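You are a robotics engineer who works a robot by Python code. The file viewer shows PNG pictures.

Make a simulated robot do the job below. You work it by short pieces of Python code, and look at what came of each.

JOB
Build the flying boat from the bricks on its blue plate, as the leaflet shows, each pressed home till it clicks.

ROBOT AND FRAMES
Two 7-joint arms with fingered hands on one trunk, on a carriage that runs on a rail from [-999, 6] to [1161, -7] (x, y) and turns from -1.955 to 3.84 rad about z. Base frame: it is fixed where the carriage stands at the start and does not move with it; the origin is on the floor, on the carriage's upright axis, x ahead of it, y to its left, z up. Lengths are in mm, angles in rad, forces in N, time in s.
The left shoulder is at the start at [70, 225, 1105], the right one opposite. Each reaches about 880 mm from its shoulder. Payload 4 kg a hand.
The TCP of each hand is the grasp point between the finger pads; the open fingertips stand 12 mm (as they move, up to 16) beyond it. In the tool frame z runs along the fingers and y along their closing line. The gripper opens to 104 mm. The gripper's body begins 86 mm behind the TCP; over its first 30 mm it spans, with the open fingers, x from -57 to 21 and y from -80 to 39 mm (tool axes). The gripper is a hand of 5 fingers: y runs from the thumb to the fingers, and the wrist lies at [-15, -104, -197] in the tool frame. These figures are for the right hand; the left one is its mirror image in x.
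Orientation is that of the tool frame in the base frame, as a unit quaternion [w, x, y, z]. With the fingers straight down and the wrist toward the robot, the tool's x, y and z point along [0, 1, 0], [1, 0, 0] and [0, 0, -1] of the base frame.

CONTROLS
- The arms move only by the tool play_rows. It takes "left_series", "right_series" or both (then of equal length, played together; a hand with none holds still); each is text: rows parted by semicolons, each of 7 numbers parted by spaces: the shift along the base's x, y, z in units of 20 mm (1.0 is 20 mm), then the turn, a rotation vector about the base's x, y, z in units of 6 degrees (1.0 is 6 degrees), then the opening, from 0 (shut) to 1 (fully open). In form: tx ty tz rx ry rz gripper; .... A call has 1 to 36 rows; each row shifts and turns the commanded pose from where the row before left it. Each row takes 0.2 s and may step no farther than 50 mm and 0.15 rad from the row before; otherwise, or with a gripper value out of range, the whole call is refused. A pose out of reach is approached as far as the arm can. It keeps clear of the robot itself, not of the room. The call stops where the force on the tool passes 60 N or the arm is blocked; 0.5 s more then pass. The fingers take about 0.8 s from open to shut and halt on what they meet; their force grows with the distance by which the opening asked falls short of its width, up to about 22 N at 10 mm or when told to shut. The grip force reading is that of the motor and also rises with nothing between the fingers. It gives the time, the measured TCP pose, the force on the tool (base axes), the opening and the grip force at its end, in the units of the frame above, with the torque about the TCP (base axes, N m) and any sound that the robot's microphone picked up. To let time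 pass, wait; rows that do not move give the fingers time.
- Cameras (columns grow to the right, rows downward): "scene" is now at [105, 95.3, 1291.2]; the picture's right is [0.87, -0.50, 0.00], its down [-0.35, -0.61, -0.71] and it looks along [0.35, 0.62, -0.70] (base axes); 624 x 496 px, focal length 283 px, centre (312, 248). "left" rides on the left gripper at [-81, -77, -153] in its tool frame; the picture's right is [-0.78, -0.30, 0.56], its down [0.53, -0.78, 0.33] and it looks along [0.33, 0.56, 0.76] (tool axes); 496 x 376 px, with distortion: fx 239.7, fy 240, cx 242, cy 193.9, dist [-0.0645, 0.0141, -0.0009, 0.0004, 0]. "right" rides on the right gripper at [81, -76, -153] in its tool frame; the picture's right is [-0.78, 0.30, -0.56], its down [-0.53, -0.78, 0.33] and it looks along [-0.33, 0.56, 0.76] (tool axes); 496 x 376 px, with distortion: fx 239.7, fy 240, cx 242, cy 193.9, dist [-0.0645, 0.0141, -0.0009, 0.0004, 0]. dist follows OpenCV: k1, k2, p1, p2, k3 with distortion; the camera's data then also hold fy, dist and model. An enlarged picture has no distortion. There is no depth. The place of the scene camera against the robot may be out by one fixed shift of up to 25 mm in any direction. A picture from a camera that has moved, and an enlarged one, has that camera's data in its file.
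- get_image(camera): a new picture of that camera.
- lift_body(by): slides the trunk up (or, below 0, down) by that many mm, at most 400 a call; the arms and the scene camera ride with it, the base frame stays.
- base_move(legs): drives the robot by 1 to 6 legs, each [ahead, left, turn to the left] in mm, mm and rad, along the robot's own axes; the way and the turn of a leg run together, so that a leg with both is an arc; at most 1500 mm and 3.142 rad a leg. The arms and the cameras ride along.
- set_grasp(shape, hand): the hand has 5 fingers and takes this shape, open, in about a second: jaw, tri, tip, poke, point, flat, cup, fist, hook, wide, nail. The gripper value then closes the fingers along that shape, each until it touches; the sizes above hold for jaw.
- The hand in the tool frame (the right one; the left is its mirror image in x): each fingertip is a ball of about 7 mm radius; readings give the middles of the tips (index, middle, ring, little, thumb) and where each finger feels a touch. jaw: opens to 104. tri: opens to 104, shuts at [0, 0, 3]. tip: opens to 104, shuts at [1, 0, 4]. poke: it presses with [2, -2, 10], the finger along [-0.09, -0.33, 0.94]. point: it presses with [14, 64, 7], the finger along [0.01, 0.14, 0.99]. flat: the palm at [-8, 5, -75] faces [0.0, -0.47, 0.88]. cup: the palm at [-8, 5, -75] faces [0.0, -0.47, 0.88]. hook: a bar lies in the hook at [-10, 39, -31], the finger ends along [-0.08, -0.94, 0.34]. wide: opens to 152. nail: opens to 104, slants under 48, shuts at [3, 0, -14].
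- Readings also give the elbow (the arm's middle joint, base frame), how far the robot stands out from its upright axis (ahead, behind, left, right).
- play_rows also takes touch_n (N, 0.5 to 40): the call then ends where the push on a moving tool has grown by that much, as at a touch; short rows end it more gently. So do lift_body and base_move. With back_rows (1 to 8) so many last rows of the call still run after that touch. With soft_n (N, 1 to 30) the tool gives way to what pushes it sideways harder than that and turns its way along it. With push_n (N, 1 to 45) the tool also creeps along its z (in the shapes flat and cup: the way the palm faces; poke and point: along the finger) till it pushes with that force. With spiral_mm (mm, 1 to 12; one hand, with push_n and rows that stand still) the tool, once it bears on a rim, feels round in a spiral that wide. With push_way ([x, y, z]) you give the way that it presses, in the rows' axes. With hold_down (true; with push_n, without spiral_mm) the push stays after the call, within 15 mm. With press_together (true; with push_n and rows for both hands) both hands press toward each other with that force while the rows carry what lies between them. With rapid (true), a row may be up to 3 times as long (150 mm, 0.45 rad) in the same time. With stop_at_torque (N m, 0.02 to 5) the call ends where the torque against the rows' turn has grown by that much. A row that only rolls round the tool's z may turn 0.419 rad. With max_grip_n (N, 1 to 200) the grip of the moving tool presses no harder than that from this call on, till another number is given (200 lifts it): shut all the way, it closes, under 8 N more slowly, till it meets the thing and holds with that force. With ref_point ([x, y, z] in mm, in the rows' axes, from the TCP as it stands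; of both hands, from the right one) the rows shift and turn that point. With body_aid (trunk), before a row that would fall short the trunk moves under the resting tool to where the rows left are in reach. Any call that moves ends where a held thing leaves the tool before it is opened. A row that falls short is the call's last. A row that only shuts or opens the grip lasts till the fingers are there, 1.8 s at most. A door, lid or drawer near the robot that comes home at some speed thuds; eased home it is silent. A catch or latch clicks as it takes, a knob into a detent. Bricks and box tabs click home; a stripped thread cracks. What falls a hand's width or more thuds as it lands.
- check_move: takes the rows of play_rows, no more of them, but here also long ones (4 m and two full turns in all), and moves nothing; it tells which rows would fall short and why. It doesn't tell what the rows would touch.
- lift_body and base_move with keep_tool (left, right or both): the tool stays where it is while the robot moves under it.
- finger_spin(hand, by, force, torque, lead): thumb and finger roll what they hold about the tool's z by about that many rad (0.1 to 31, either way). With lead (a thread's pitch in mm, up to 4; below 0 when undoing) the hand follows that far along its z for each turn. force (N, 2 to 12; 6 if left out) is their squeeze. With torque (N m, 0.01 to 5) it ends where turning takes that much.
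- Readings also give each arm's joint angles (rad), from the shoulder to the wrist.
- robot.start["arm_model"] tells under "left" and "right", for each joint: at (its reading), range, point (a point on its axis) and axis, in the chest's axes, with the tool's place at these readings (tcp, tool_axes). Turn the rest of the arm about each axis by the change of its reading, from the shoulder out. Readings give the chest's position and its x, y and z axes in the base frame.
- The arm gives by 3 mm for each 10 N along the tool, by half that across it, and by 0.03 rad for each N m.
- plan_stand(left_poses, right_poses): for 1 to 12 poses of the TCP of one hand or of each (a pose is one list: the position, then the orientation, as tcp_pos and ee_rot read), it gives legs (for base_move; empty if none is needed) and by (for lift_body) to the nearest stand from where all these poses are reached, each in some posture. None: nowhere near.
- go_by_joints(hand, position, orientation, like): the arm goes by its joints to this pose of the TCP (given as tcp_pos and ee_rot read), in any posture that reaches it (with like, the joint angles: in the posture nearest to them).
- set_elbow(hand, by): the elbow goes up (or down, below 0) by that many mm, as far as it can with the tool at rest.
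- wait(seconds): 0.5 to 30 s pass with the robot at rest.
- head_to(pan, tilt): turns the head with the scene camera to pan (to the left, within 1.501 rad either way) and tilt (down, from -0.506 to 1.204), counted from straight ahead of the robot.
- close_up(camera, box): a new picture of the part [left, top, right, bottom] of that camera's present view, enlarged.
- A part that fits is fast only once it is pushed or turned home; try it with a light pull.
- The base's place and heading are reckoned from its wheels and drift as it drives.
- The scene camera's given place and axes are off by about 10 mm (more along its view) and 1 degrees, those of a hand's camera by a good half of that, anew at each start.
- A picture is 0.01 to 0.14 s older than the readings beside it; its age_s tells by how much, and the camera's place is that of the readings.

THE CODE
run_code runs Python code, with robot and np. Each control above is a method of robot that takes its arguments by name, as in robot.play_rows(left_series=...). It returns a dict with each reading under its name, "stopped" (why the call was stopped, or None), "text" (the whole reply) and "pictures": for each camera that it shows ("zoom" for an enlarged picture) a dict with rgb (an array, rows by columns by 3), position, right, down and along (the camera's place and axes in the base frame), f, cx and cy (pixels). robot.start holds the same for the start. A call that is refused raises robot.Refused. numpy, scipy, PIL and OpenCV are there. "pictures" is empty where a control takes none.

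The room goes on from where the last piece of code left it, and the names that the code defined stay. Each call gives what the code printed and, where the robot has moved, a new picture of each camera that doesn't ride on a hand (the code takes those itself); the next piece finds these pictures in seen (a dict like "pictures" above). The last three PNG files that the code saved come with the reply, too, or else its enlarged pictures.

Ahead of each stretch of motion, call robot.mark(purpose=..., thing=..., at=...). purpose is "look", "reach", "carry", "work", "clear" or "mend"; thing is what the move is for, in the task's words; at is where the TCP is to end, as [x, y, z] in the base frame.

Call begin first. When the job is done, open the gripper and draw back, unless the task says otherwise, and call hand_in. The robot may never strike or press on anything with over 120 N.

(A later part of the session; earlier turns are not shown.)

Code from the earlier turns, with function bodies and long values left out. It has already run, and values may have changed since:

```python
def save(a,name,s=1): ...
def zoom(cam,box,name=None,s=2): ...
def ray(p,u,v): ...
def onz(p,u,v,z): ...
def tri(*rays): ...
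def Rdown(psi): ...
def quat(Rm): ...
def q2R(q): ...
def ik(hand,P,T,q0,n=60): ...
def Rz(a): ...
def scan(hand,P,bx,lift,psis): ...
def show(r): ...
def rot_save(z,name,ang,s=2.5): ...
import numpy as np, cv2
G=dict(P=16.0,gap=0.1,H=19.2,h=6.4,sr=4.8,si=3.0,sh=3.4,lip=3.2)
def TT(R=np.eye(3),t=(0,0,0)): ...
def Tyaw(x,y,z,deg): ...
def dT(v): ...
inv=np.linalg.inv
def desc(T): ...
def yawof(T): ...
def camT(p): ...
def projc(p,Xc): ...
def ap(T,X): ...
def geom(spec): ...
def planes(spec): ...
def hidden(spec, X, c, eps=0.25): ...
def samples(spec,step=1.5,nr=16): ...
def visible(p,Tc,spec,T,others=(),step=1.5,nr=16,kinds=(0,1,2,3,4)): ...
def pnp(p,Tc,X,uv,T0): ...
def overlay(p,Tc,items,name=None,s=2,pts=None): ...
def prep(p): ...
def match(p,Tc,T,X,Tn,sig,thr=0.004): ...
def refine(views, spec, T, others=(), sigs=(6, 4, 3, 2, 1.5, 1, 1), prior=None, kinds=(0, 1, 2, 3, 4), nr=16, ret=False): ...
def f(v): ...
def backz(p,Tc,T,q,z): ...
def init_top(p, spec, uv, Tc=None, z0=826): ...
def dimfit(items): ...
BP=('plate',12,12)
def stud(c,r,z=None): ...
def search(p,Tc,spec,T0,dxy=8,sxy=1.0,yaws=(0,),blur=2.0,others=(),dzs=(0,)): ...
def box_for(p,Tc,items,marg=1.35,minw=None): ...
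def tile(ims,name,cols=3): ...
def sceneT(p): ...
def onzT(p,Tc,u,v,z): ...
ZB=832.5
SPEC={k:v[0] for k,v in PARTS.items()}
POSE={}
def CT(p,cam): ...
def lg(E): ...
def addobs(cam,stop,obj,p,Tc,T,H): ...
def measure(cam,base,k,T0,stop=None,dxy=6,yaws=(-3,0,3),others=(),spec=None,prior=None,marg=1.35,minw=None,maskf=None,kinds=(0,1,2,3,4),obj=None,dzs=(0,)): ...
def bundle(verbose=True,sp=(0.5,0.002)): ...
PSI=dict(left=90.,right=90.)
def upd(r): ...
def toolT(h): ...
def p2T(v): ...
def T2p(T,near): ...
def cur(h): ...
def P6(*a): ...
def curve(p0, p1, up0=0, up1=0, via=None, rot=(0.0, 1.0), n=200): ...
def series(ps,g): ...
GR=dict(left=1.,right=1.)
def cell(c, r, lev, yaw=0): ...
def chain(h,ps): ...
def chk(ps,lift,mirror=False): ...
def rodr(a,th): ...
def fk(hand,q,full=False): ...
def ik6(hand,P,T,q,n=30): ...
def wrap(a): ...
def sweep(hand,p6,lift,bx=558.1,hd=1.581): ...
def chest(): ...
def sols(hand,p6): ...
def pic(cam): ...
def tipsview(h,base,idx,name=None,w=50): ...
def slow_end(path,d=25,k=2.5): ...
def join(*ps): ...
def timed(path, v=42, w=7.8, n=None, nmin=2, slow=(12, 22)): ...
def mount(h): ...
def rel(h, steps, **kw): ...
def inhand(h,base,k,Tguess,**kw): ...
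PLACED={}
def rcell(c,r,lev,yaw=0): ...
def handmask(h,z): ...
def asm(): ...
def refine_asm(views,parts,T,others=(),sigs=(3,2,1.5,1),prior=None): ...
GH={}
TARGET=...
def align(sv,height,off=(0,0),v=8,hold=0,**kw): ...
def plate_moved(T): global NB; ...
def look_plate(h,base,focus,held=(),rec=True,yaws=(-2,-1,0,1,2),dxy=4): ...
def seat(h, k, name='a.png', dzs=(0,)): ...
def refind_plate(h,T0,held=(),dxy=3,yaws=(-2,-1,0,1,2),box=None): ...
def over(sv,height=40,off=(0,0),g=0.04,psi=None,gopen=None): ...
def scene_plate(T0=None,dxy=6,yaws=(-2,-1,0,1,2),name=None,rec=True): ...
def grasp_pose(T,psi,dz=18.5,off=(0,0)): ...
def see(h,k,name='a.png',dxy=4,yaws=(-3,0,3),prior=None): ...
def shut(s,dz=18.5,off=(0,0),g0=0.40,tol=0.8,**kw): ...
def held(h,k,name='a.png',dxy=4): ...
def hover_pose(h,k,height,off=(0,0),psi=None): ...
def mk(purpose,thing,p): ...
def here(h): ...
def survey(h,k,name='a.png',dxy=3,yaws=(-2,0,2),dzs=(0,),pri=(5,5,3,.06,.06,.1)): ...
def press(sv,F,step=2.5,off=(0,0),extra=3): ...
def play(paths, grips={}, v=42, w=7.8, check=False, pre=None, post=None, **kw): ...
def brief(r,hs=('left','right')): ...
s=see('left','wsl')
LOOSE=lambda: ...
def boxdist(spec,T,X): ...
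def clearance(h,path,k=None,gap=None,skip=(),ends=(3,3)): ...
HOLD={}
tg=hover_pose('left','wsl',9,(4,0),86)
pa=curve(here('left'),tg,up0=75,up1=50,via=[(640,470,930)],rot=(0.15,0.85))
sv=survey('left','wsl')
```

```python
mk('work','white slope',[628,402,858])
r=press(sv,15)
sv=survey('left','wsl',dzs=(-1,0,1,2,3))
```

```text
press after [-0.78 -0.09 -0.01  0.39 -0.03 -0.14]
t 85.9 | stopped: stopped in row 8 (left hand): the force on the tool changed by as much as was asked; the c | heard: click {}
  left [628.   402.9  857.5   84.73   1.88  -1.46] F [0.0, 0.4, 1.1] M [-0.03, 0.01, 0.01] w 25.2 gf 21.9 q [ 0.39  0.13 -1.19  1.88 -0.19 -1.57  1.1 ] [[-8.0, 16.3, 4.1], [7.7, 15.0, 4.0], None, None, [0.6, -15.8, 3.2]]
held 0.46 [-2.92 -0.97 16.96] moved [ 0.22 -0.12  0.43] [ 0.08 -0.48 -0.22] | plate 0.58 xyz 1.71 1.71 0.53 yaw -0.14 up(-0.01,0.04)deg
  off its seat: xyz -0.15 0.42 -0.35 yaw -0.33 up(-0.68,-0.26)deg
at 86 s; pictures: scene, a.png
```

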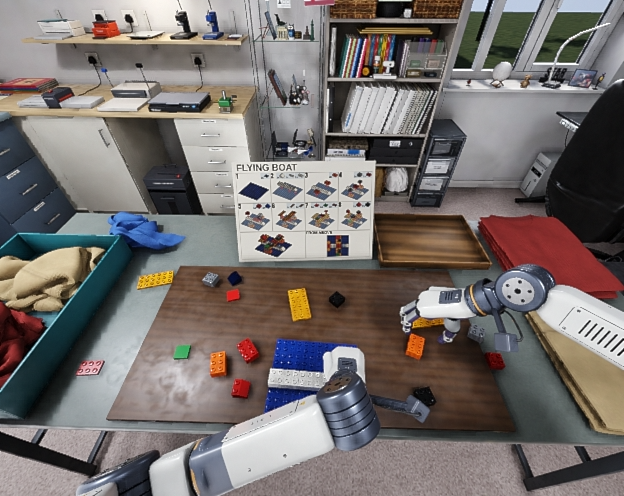

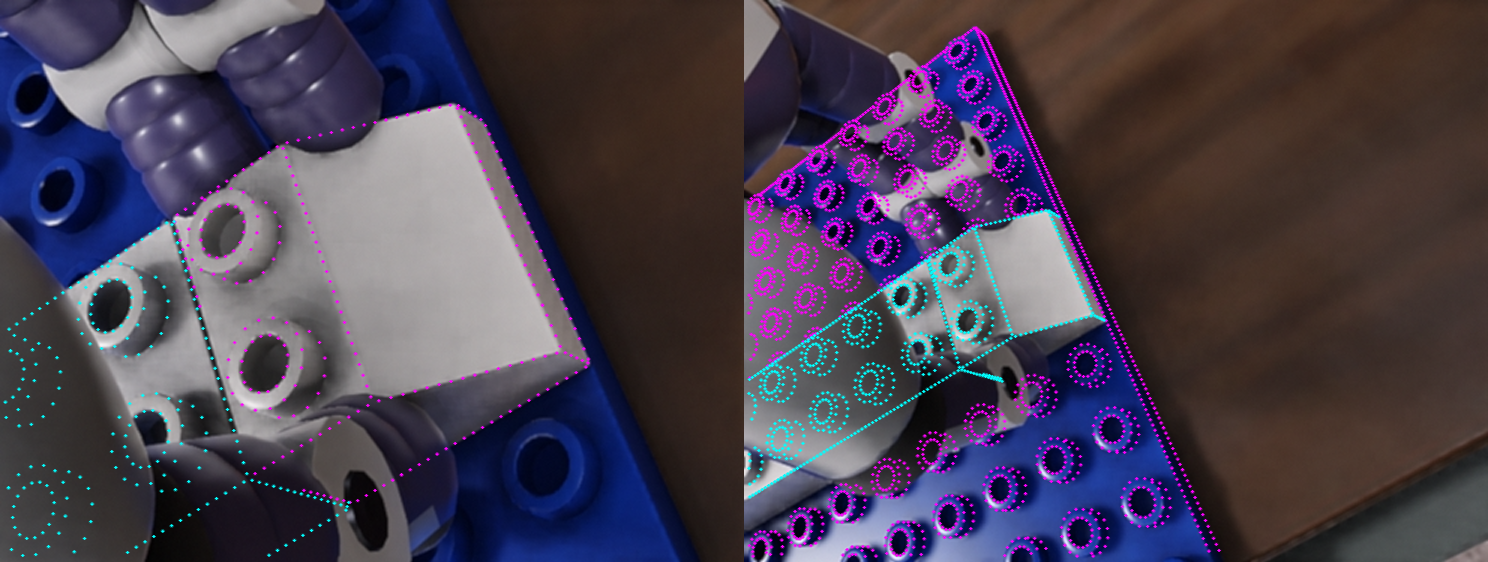

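```python
PLACED['wsl']=TARGET['wsl']
tl=grasp_pose(POSE['orL'],12);tr=grasp_pose(POSE['orR'],156)
pl=curve(here('left'),tl,up0=95,up1=95,rot=(0.15,0.8));pr=curve(here('right'),tr)
print(play({'left':pl,'right':pr},check=True),clearance('left',pl,gap=54),clearance('right',pr,gap=54))
mk('reach','orange 2x3 bricks',tr)
r=play({'left':pl,'right':pr},{'left':(0.52,0.2,0.5)},pre={'left':[0.45]})
sl=see('left','orL','b.png');s=see('right','orR')
```

```text
every row is in reach ['BP 5.2 (tip at 4 of 356)', 'w26 11.7 (tip at 9 of 356)', 'wsl 7.2 (tip at 7 of 356)', 'orL 9.5 (tip at 351 of 356)', 'r23 10.6 (tip at 351 of 356)'] ['orR 9.9 (tip at 58 of 61)']
t 90.3 | stopped:  | heard: None {}
  left [334.5  442.   848.9   12.82  -0.07  -0.09] F [-0.3, 0.0, 0.2] M [-0.02, -0.02, -0.01] w 52.5 gf 0.0 q [ 0.55  1.   -0.97  1.77  1.53 -0.92 -0.92] 
  right [792.   494.8  850.5  156.33  -0.42  -0.41] F [0.6, 0.1, 0.5] M [-0.03, 0.01, -0.02] w 52.2 gf 0.0 q [ 0.64  0.98 -1.01  1.66  1.51 -0.85 -0.76] 
seen 0.52 orL xyz 336.87 442.23 834.45 yaw -77.33 up(-0.05,-0.15)deg | in tool [ 2.5   1.69 15.61] psi-yaw 90.21
seen 0.56 orR xyz 793.25 496.30 833.74 yaw 66.08 up(-0.07,-0.18)deg | in tool [ 0.07  0.38 18.26] psi-yaw 90.20
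at 90 s; pictures: scene, b.png, a.png
```

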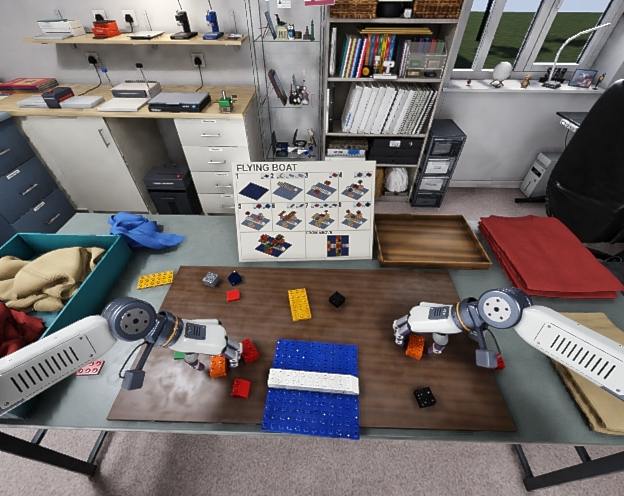

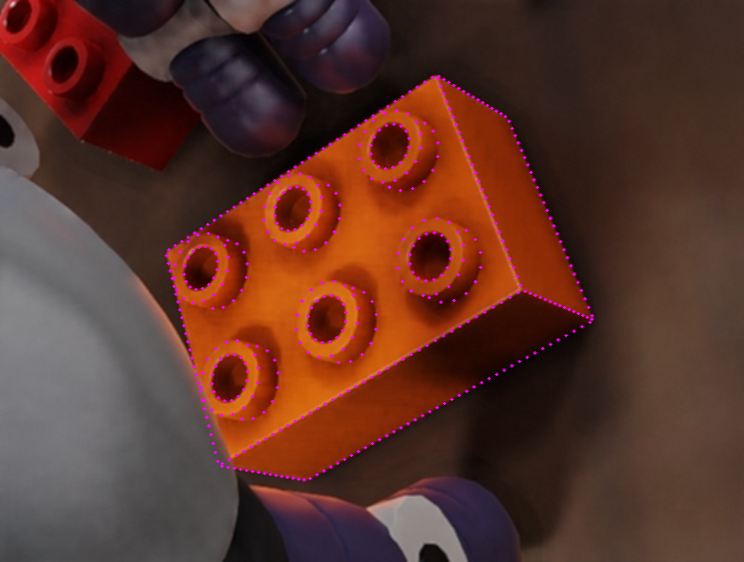

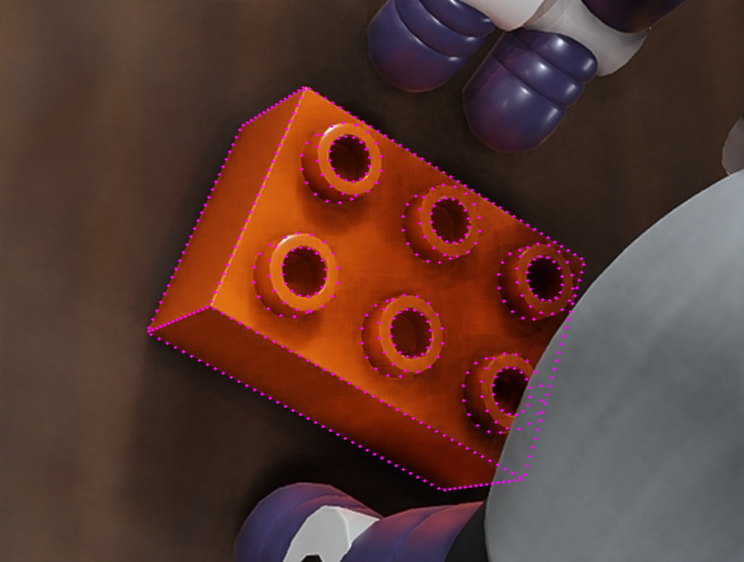

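```python
def shut2(items,g0=0.40):
    a_={}
    for s,dz,off in items:
        h,k=s['h'],s['k'];a=T2p(s['Tt'],PSI[h]);b=grasp_pose(s['T'],a[3],dz,off);b[4:]=a[4:];print(h,'shut by',b-a)
        a_[h+'_series']=series([a,b,b],[g0,0]);GR[h]=0.;GH[h]=inv(p2T(b))@s['T'];HOLD[h]=k
    return brief(robot.play_rows(**a_),[s['h'] for s,_,_ in items])
r=shut2([(s,18.3,(0,0)),(sl,18.3,(0,0))])
a=held('left','orL','b.png');b=held('right','orR')
T,z=scene_plate()
assert b>0.3
tg=hover_pose('right','orR',9,(0,0),86);print(tg)
pa=curve(here('right'),tg,up0=60,up1=45,rot=(0.1,0.9))
print(play({'right':pa},check=True),clearance('right',pa,'orR'))
mk('carry','orange 2x3 brick',tg)
r=play({'right':pa})
sv=survey('right','orR')
```

```text
right shut by [-0.29  0.01  0.03 -0.2   0.    0.  ]
left shut by [ 1.13  2.78  2.69 -0.21  0.    0.  ]
t 92.4 | stopped:  | heard: None {}
  right [791.9  495.   850.8  155.76  -0.32  -0.34] F [-0.9, 0.1, -0.5] M [0.01, 0.01, 0.0] w 25.7 gf 21.8 q [ 0.64  0.98 -1.01  1.66  1.51 -0.84 -0.75] [[8.8, 15.1, 2.9], [-8.2, 14.4, 3.4], None, None, [-0.8, -16.6, 3.1]]
  left [337.9  445.5  852.6   12.5    0.41  -0.04] F [0.0, 0.5, 0.6] M [0.02, 0.02, -0.01] w 23.8 gf 22.5 q [ 0.56  1.   -0.96  1.77  1.53 -0.92 -0.92] [[-9.5, 14.1, 3.0], [8.9, 12.6, 3.4], None, None, [-0.1, -18.2, 3.4]]
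held 0.45 [-0.65 -2.56 18.3 ] moved [ 0.69 -2.52  0.  ] [-0.34 -0.96  2.79]
held 0.48 [ 0.73 -0.89 17.98] moved [-0.76 -1.    0.33] [-0.46  0.6  -1.12]
scene: plate xyz 552.19 406.87 834.71 yaw -3.55 up(0.01,0.09)deg 0.7
[563.69 486.66 867.32  87.7    0.08  -0.31]
every row is in reach ['BP 8.7 (part at 255 of 258)']
t 95.5 | stopped:  | heard: None {}
  right [563.3  485.3  867.    87.71   0.22  -0.46] F [0.2, -0.1, 0.3] M [-0.03, -0.03, -0.04] w 24.1 gf 22.0 q [ 0.54  0.28 -1.09  1.83  0.02 -1.56  1.14] [[8.6, 15.4, 3.2], [-7.9, 14.8, 2.5], None, None, [0.5, -16.6, 2.5]]
  plate has moved [ 3.32 -0.29  0.03] -0.07876755072292474
held 0.49 [ 0.16 -1.07 18.48] moved [ 0.57 -0.16 -0.5 ] [-0.5  -0.95  1.3 ] | plate 0.73 xyz 0.00 -0.00 0.03 yaw 0.00 up(-0.05,0.14)deg
  off its seat: xyz -1.62 -2.90 8.58 yaw 1.47 up(-1.22,0.26)deg
at 96 s; pictures: scene, b.png, a.png
```

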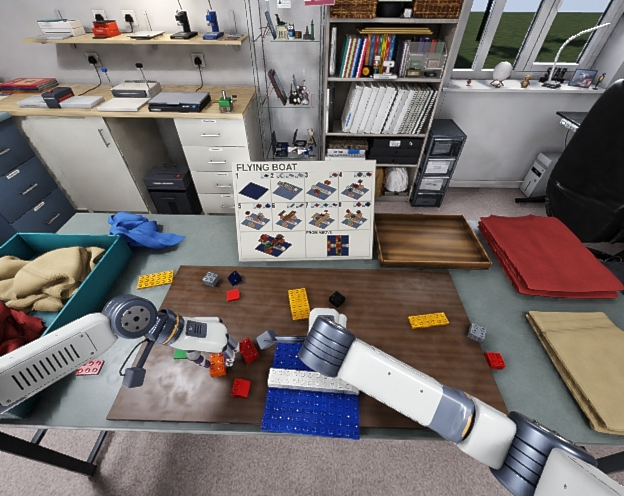

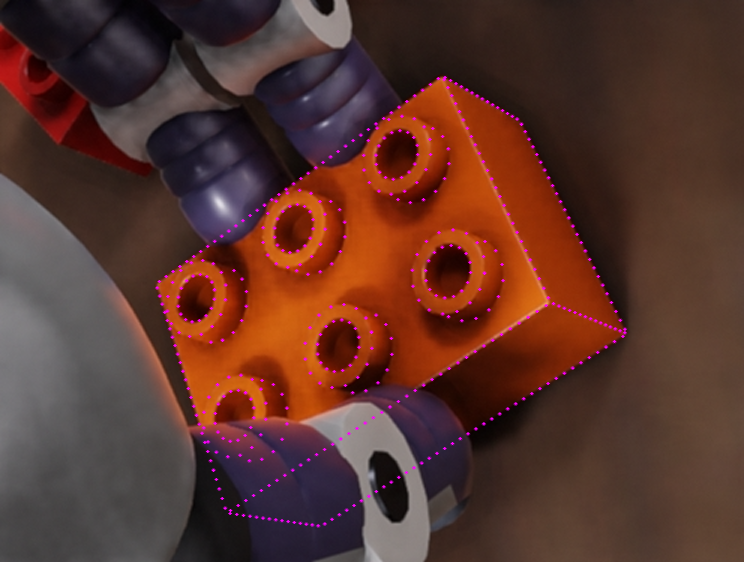

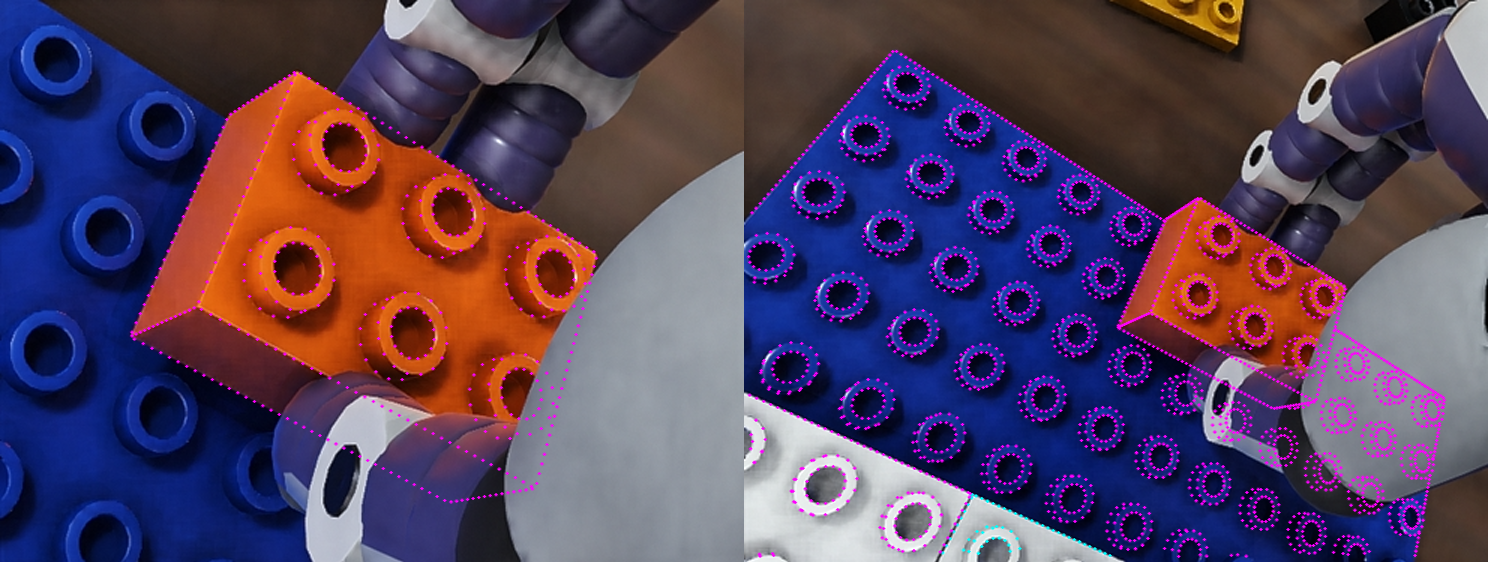

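```python
def home(sv,F,thing,off=(0,0),tol=1.1,height=5.2):
    h,k=sv['h'],sv['k']
    for i in range(3):
        E=sv['E'];tilt=np.degrees(np.hypot(E[0,2],E[1,2]))
        if np.hypot(E[0,3]-off[0],E[1,3]-off[1])<tol and abs(yawof(E))<0.9 and tilt<1.0 and E[2,3]>4.3:break
        align(sv,height,off=off);sv=survey(h,k,name='b.png')
    else: print('NOT ALIGNED');return sv
    p=T2p(sv['Tp']@TARGET[k]@inv(GH[h]),PSI[h]);mk('work',thing,p)
    r=press(sv,F,off=off);return survey(h,k,dzs=(-1,0,1,2,3))
sv=home(sv,18,'orange 2x3 brick')
```

```text
align by [ 2.21  2.67 -3.38 -1.47  0.35  1.19]
t 96.4 | stopped:  | heard: None {}
  right [563.3  487.5  864.2   86.68   0.71   0.78] F [0.2, 0.6, -0.6] M [0.03, 0.02, -0.01] w 24.1 gf 22.5 q [ 0.53  0.29 -1.08  1.83  0.01 -1.54  1.16] [[9.5, 15.1, 4.2], [-7.9, 16.0, 3.4], None, None, [-0.3, -17.0, 3.4]]
held 0.48 [ 0.23 -1.08 18.41] moved [-0.07 -0.01  0.06] [-0.   -0.01 -0.05] | plate 0.73 xyz -1.35 0.56 0.02 yaw 0.01 up(0.05,0.20)deg
  off its seat: xyz -0.58 -0.40 5.93 yaw 0.21 up(0.09,-0.14)deg
press after [ 0.58  0.41 -0.   -0.21 -0.14 -0.08]
t 98.7 | stopped: stopped in row 9 (right hand): the force on the tool changed by as much as was asked; the  | heard: click {}
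  right [562.9  490.3  856.2   86.1    0.72   0.89] F [-0.8, 1.1, 2.8] M [-0.02, 0.04, 0.01] w 24.6 gf 21.9 q [ 0.53  0.29 -1.09  1.81  0.   -1.52  1.18] [[8.2, 15.3, 3.9], [-8.6, 14.6, 3.2], None, None, [0.2, -16.6, 3.3]]
held 0.48 [-0.24 -1.21 17.98] moved [ 0.47 -0.14  0.42] [-0.2  -0.24  0.2 ] | plate 0.72 xyz -1.35 1.88 1.16 yaw -0.06 up(0.10,0.17)deg
  off its seat: xyz 0.14 0.13 -0.15 yaw 0.02 up(-0.08,-0.08)deg
at 99 s; pictures: scene, b.png, a.png
```

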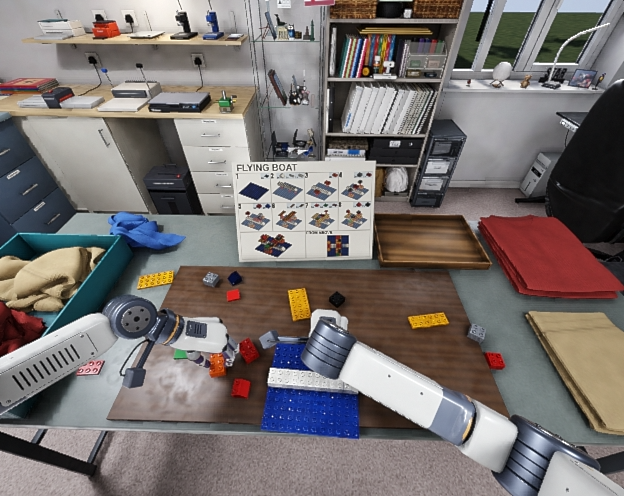

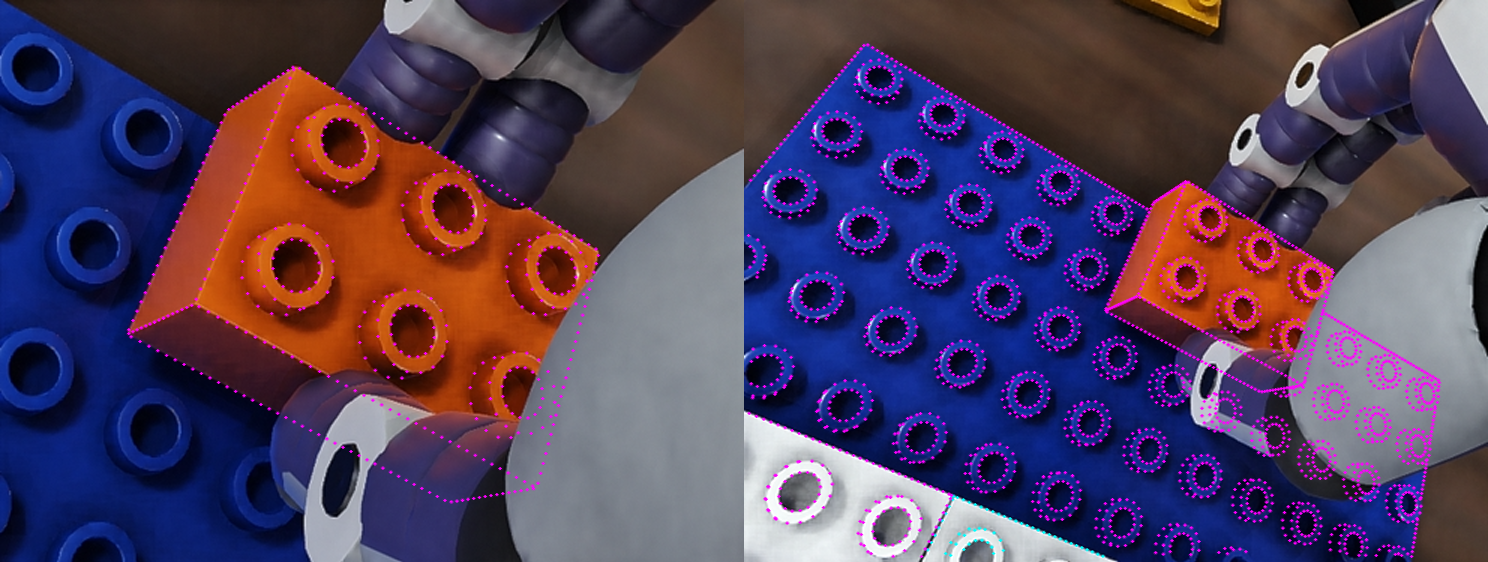

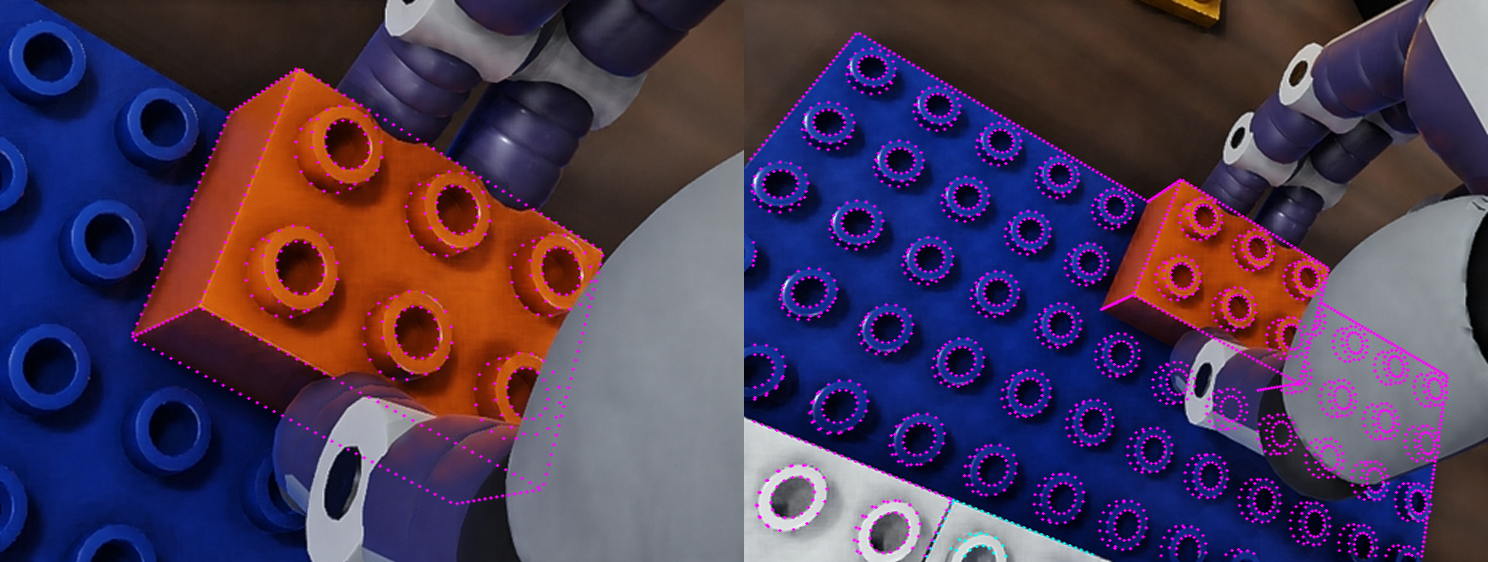

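```python
PLACED['orR']=TARGET['orR'];HOLD.pop('right')
mk('mend','blue plate',[559,518,857])
r=rel('right',[(-0.4,3,1.0,0),(-1.1,7.5,0,0),(-1.2,8.5,0,0),(-0.9,6.5,0,0),(-0.4,2.5,0,0)])
Tp,zp=refind_plate('right',Tyaw(549,436,ZB,-3.7),dxy=5,yaws=np.arange(-3,4));plate_moved(Tyaw(Tp[0,3],Tp[1,3],ZB,yawof(Tp)))
sv=survey('right','orR')
```

```text
t 100.1 | stopped:  | heard: None {}
  right [562.4  517.1  857.7   85.99   0.72   0.78] F [0.3, -1.3, 2.7] M [-0.01, 0.0, 0.04] w 24.5 gf 21.7 q [ 0.57  0.26 -1.06  1.72  0.03 -1.48  1.14] [[9.1, 13.7, 3.4], [-8.7, 14.5, 3.0], None, None, [-0.2, -16.6, 3.2]]
plate xyz 550.33 436.62 833.46 yaw -3.79 up(-0.08,0.02)deg 0.7230564566899531
held 0.35 [-0.2  -1.44 17.95] moved [-0.04 -0.23  0.03] [ 0.09 -0.06 -0.25] | plate 0.72 xyz 0.02 0.01 -0.46 yaw 0.02 up(0.03,0.16)deg
  off its seat: xyz 0.15 0.06 -0.06 yaw -0.06 up(-0.26,-0.10)deg
at 100 s; pictures: scene, a.png
```

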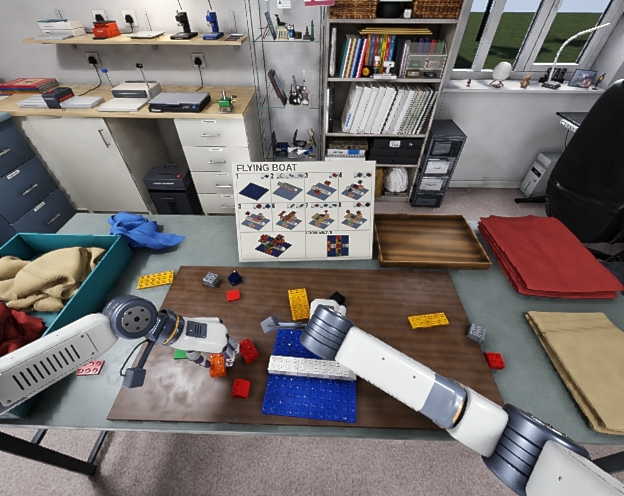

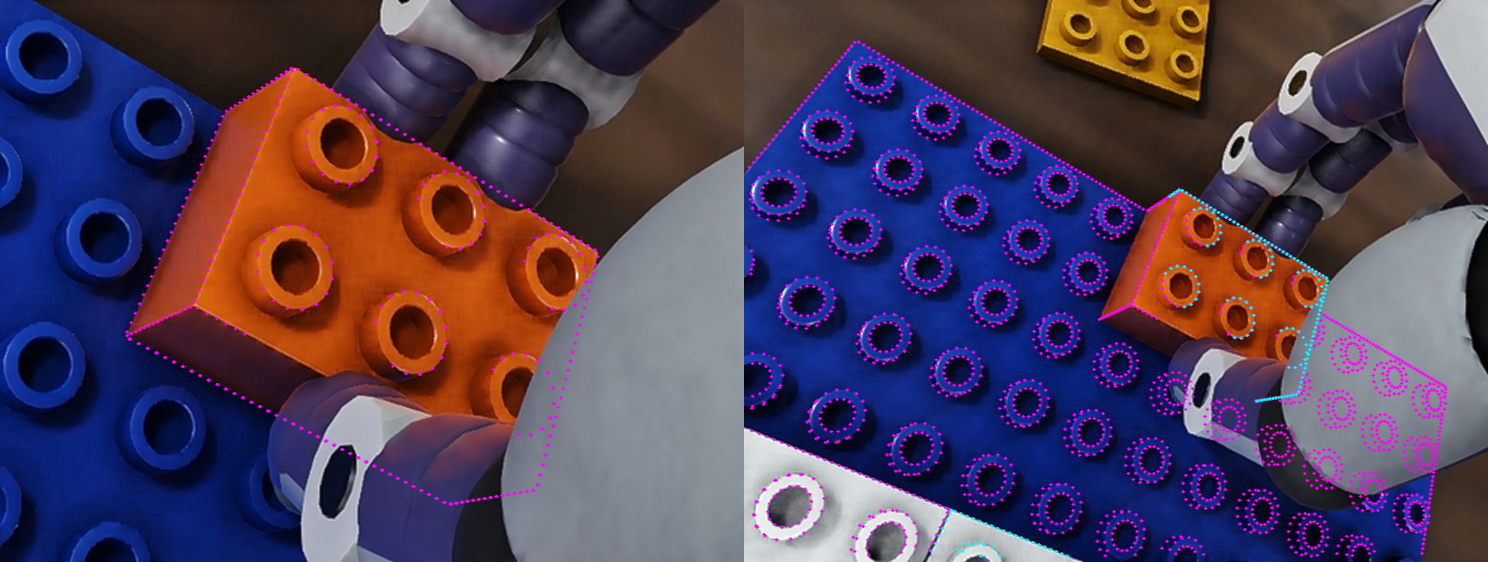

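```python
def start(h,low=0):
    a=here(h);a[2]-=low;return a
tr=grasp_pose(POSE['gyR'],58,18.3);tl=hover_pose('left','orL',9,(0,0),86);print(tr,tl)
pr=curve(start('right',1),tr,up0=95,up1=95,rot=(0.15,0.8));pl=curve(start('left'),tl,up0=85,up1=50,rot=(0.15,0.9))
print(play({'left':pl,'right':pr},check=True),clearance('left',pl,'orL'),clearance('right',pr,gap=50))
mk('carry','orange 2x3 brick',tl)
r=play({'left':pl,'right':pr},{'right':(0.52,0.2,0.5)},pre={'right':[0.45]})
s=see('right','gyR','b.png');sv=survey('left','orL')
```

```text
[952.76 534.29 852.24  58.06   0.     0.  ] [552.88 358.74 867.66  83.42   0.44   0.63]
every row is in reach ['BP 9.7 (part at 270 of 274)'] ['BP 4.6 (tip at 4 of 443)', 'orR 6.3 (tip at 7 of 443)', 'gyR 8.1 (tip at 437 of 443)']
t 104.4 | stopped:  | heard: None {}
  left [553.9  359.2  865.6   83.35   0.6    0.42] F [0.1, 0.5, 0.5] M [0.03, -0.05, -0.02] w 23.5 gf 22.0 q [ 0.26  0.33 -1.13  2.14 -0.19 -1.62  1.02] [[-8.0, 14.0, 3.8], [8.9, 13.4, 2.6], None, None, [1.4, -18.2, 2.4]]
  right [952.   533.4  853.5   58.31  -0.1    0.5 ] F [0.0, -0.4, -0.3] M [0.0, -0.01, -0.02] w 53.5 gf 0.0 q [ 0.29  0.92 -0.57  1.75  0.34 -1.21  1.18] 
seen 0.61 gyR xyz 953.20 533.96 832.15 yaw -32.08 up(-0.06,-0.05)deg | in tool [-1.11  2.39 20.  ] psi-yaw 90.42
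held 0.44 [ 0.57 -2.87 18.36] moved [-1.23 -0.25 -0.05] [ 0.4   1.55 -0.42] | plate 0.58 xyz -1.20 -0.79 -0.27 yaw 0.01 up(-0.14,0.05)deg
  off its seat: xyz 1.02 1.68 6.65 yaw -0.52 up(1.41,-0.60)deg
at 104 s; pictures: scene, b.png, a.png
```

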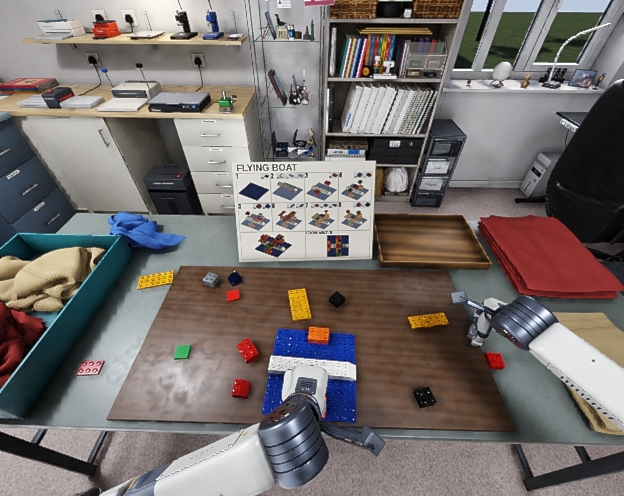

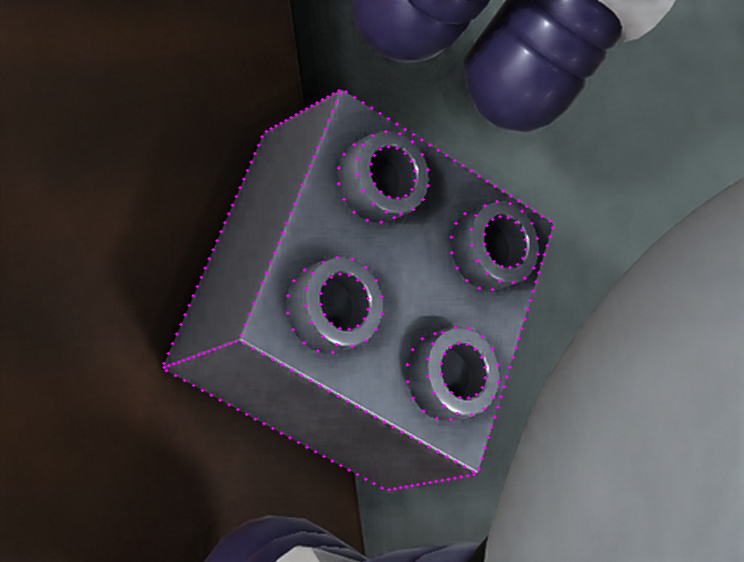

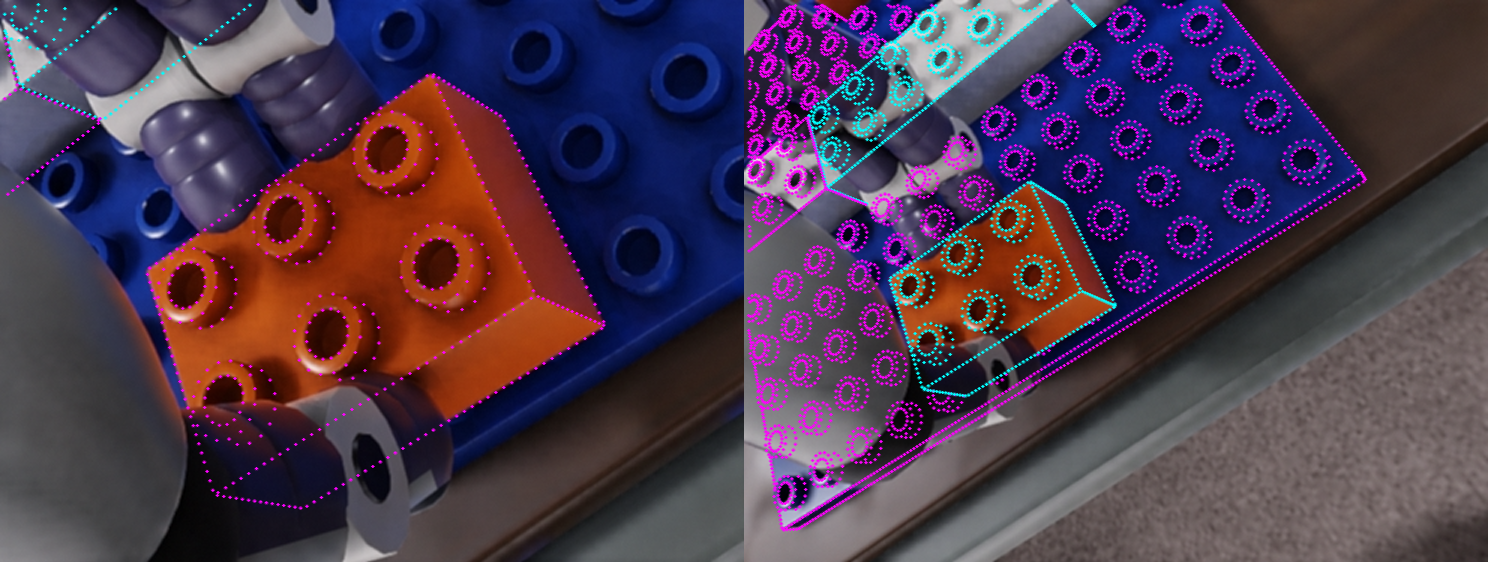

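```python
sv=home(sv,18,'orange 2x3 brick')
```

```text
align by [-1.59 -1.39 -1.46  0.53 -0.68 -1.37]
t 104.9 | stopped:  | heard: None {}
  left [552.8  358.8  865.2   83.81  -0.02  -0.46] F [0.2, 1.2, -0.6] M [0.0, -0.03, -0.01] w 23.5 gf 22.2 q [ 0.25  0.34 -1.12  2.15 -0.18 -1.61  1.03] [[-7.9, 13.8, 3.8], [9.1, 13.0, 3.5], None, None, [1.4, -17.5, 3.2]]
held 0.44 [ 0.61 -2.86 18.45] moved [-0.03  0.02 -0.09] [-0.04  0.    0.02] | plate 0.60 xyz -1.05 -0.70 0.84 yaw -0.14 up(-0.14,-0.05)deg
  off its seat: xyz -0.51 -0.20 5.26 yaw -0.05 up(0.43,-0.04)deg
press after [ 0.39  0.19  0.    0.05 -0.06 -0.42]
t 107.1 | stopped: stopped in row 9 (left hand): the force on the tool changed by as much as was asked; the c | heard: click {}
  left [553.5  360.2  859.5   84.04  -0.19  -1.37] F [0.1, 1.8, 2.8] M [-0.01, -0.01, 0.0] w 22.8 gf 22.0 q [ 0.24  0.34 -1.11  2.13 -0.18 -1.58  1.03] [[-7.8, 14.0, 3.6], [8.9, 12.8, 3.7], None, None, [0.3, -18.0, 2.6]]
held 0.42 [ 0.44 -3.24 18.29] moved [ 0.14 -0.38  0.16] [-0.04  0.42  0.05] | plate 0.62 xyz -1.30 -0.15 1.16 yaw 0.20 up(-0.07,-0.03)deg
  off its seat: xyz 0.03 0.13 0.04 yaw -0.01 up(0.07,0.15)deg
at 107 s; pictures: scene, b.png, a.png
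```

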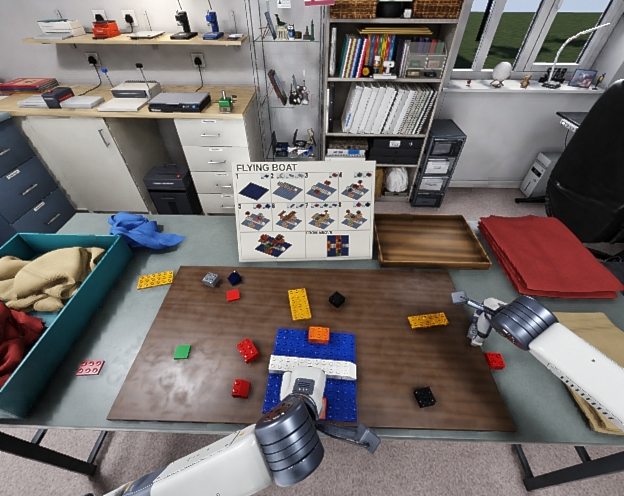

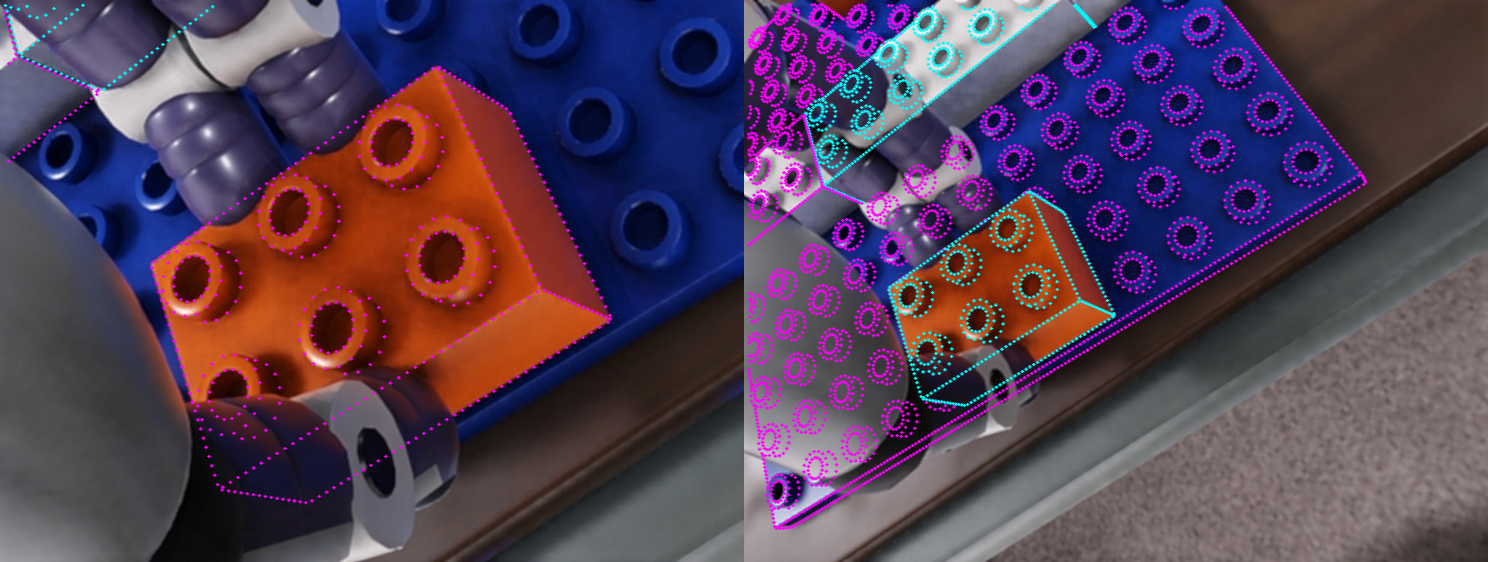

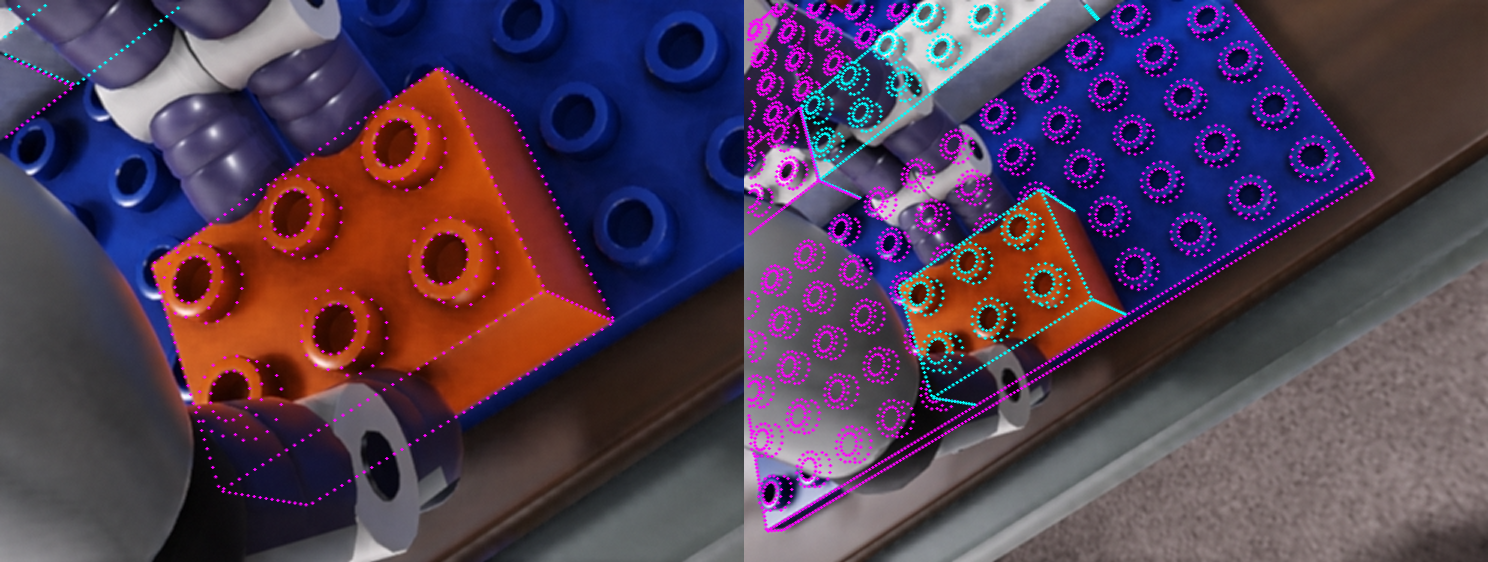

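```python
PLACED['orL']=TARGET['orL'];HOLD.pop('left')
def swap(s,other,dz=18.3,off=(0,0),g0=0.40,gopen=0.45):
    # one hand closes on its piece while the other lets go
    h,k=s['h'],s['k'];a=T2p(s['Tt'],PSI[h]);b=grasp_pose(s['T'],a[3],dz,off);b[4:]=a[4:];print(h,'shut by',b-a)
    o=cur(other);o2=o+[0,0,0.8,0,0,0]
    a_={h+'_series':series([a,b,b],[g0,0]),other+'_series':series([o,o2,o2],[gopen,gopen])}
    GR[h]=0.;GR[other]=gopen;GH[h]=inv(p2T(b))@s['T'];HOLD[h]=k;HOLD.pop(other,None)
    return brief(robot.play_rows(**a_))
s=see('right','gyR',None)
mk('reach','grey 2x2 brick',grasp_pose(s['T'],58))
r=swap(s,'left')
sc=held('right','gyR','b.png');assert sc>0.3
tl=grasp_pose(POSE['gyL'],72,18.3);tr=hover_pose('right','gyR',9,(0,0),86);print(tr,tl)
pl=curve(start('left'),tl,up0=110,up1=90,rot=(0.15,0.8));pr=curve(start('right'),tr,up0=85,up1=50,rot=(0.15,0.9))
c=play({'left':pl,'right':pr},check=True);print(c,clearance('left',pl,gap=48),clearance('right',pr,'gyR'));assert 'every' in c
mk('carry','grey 2x2 brick',tr)
r=play({'left':pl,'right':pr},{'left':(0.52,0.2,0.5)})
sl=see('left','gyL','b.png');sv=survey('right','gyR')
```

```text
seen 0.62 gyR xyz 953.05 533.86 832.26 yaw -32.05 up(-0.05,-0.05)deg | in tool [-1.04  2.76 20.21] psi-yaw 90.38
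right shut by [ 2.22  1.79 -1.92 -0.38  0.    0.  ]
t 108.8 | stopped:  | heard: None {}
  left [552.3  359.6  858.8   83.93  -0.3   -1.36] F [0.3, -0.4, 0.5] M [-0.01, -0.01, 0.0] w 47.8 gf 0.0 q [ 0.23  0.35 -1.11  2.14 -0.18 -1.57  1.03] 
  right [952.3  535.1  852.1   57.84   0.02   0.47] F [0.0, 1.1, -0.1] M [-0.02, 0.02, -0.04] w 26.9 gf 22.3 q [ 0.29  0.92 -0.57  1.74  0.34 -1.21  1.18] [[9.6, 14.5, 3.6], [-8.8, 14.9, 2.8], None, None, [-0.2, -17.3, 2.9]]
held 0.50 [-0.98 -1.11 18.13] moved [ 0.9  -1.17  0.17] [-0.81 -0.86  0.75]
[544.5  357.78 886.65  85.46   0.63   1.1 ] [250.93 687.66 852.24  71.78   0.     0.  ]
every row is in reach ['BP 6.8 (tip at 3 of 501)', 'orL 5.5 (tip at 6 of 501)', 'gyL 6.9 (tip at 497 of 501)'] ['orL 8.3 (part at 473 of 476)']
t 112.6 | stopped:  | heard: None {}
  left [252.1  687.9  850.4   71.94  -0.1    0.13] F [-0.6, -0.1, 0.0] M [-0.03, -0.01, -0.01] w 53.3 gf 0.1 q [ 0.76  0.55 -0.67  1.04  0.91 -0.88 -0.18] 
  right [544.9  358.8  883.9   85.64   0.63   1.58] F [1.8, 0.5, -0.5] M [0.0, 0.01, -0.03] w 24.5 gf 22.0 q [ 0.36  0.27 -1.23  2.13 -0.21 -1.81  1.27] [[9.0, 14.2, 4.1], [-8.9, 14.7, 3.3], None, None, [0.3, -16.5, 2.7]]
seen 0.55 gyL xyz 250.71 688.87 833.88 yaw -18.27 up(0.02,-0.10)deg | in tool [ 2.16 -0.07 17.25] psi-yaw 90.04
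held 0.50 [-0.51 -1.34 18.12] moved [-0.47 -0.22  0.02] [0.09 0.51 0.79] | plate 0.64 xyz 0.44 -0.69 0.34 yaw 0.07 up(-0.04,0.16)deg
  off its seat: xyz 0.74 0.22 7.19 yaw 0.78 up(0.86,-0.22)deg
at 113 s; pictures: scene, b.png, a.png
```

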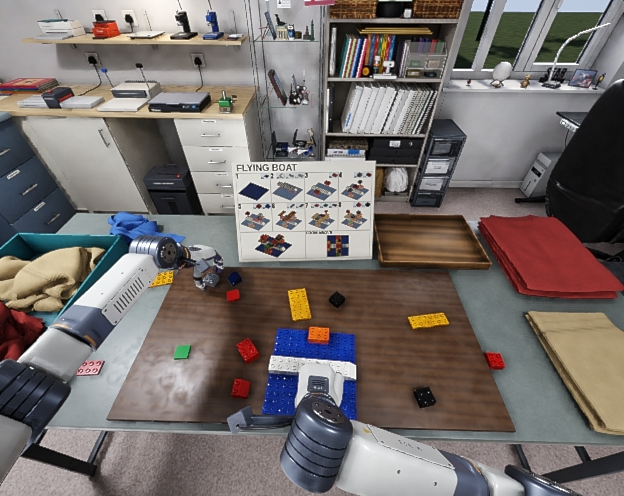

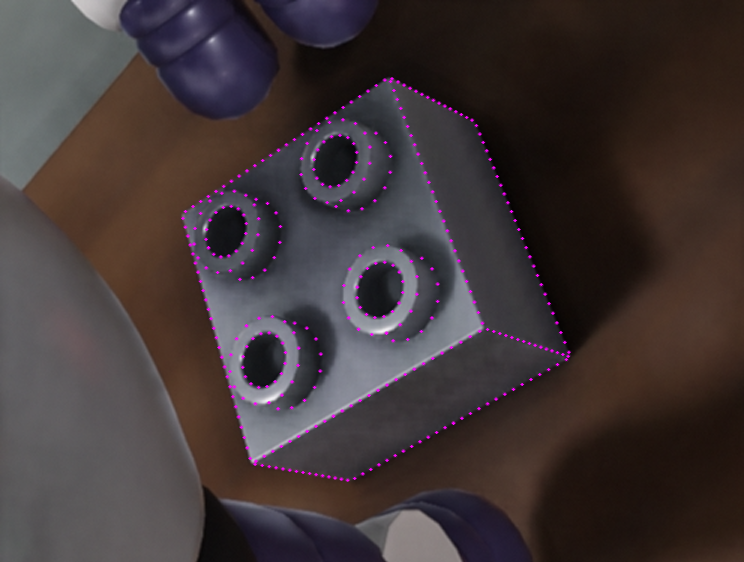

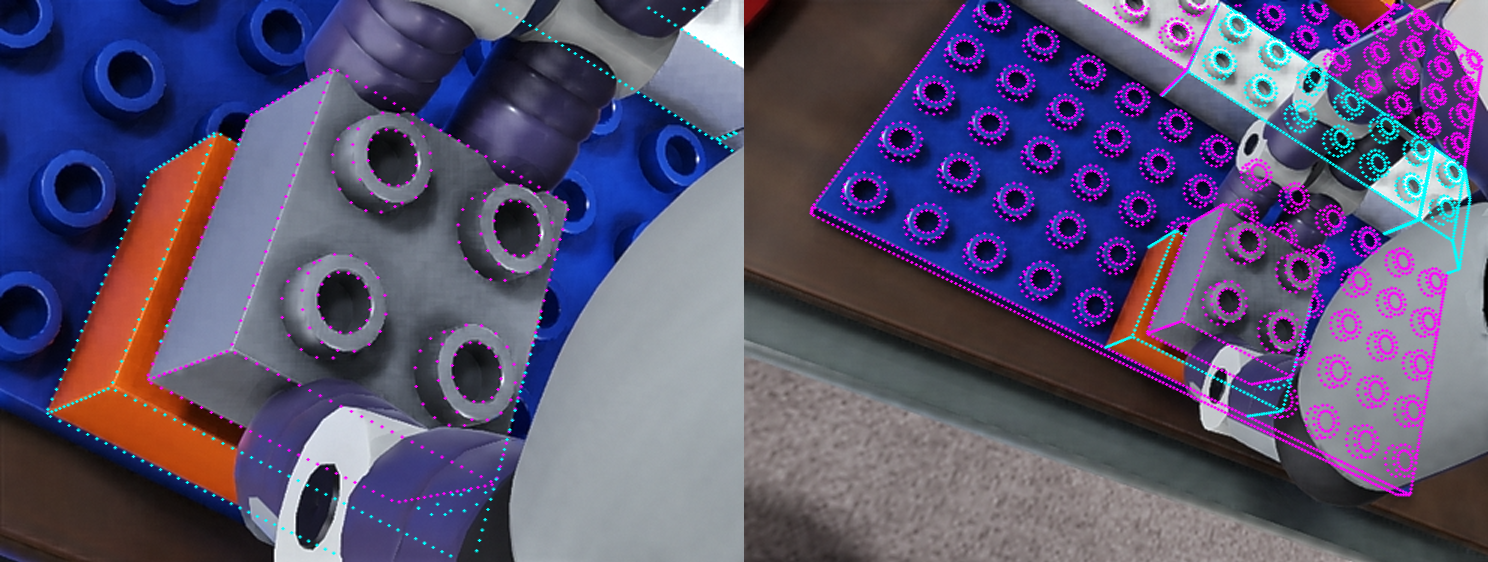

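```python
sv=home(sv,14,'grey 2x2 brick')
S=seen['scene'];T,sc,z=measure('scene',pic('scene'),'r22',POSE['r22'],dxy=4,prior=[9,9,9,.05,.05,.1]);print(desc(T),sc,desc(POSE['r22']));POSE['r22']=T
```

```text
press after [-1.   -0.08 -0.01 -0.77 -0.27 -0.85]
t 114.8 | stopped: stopped in row 9 (right hand): the force on the tool changed by as much as was asked; the  | heard: click {}
  right [542.3  359.4  876.2   85.19   0.37   0.56] F [0.1, 1.6, 3.0] M [-0.03, -0.01, 0.01] w 25.1 gf 21.7 q [ 0.35  0.26 -1.23  2.1  -0.22 -1.81  1.27] [[9.1, 13.9, 4.4], [-8.5, 12.9, 3.1], None, None, [0.0, -18.2, 2.8]]
held 0.49 [-0.3  -2.01 17.53] moved [-0.23 -0.67  0.59] [-0.15 -0.   -0.5 ] | plate 0.65 xyz -1.51 -1.21 -0.22 yaw -0.11 up(-0.12,0.10)deg
  off its seat: xyz 0.14 0.09 -0.15 yaw -0.04 up(-0.22,0.21)deg
xyz 969.51 470.35 824.99 yaw 0.17 up(23.93,-1.73)deg 0.2161079836409307 xyz 969.71 469.30 826.32 yaw -4.51 up(22.59,-1.80)deg
at 115 s; pictures: scene, a.png
```

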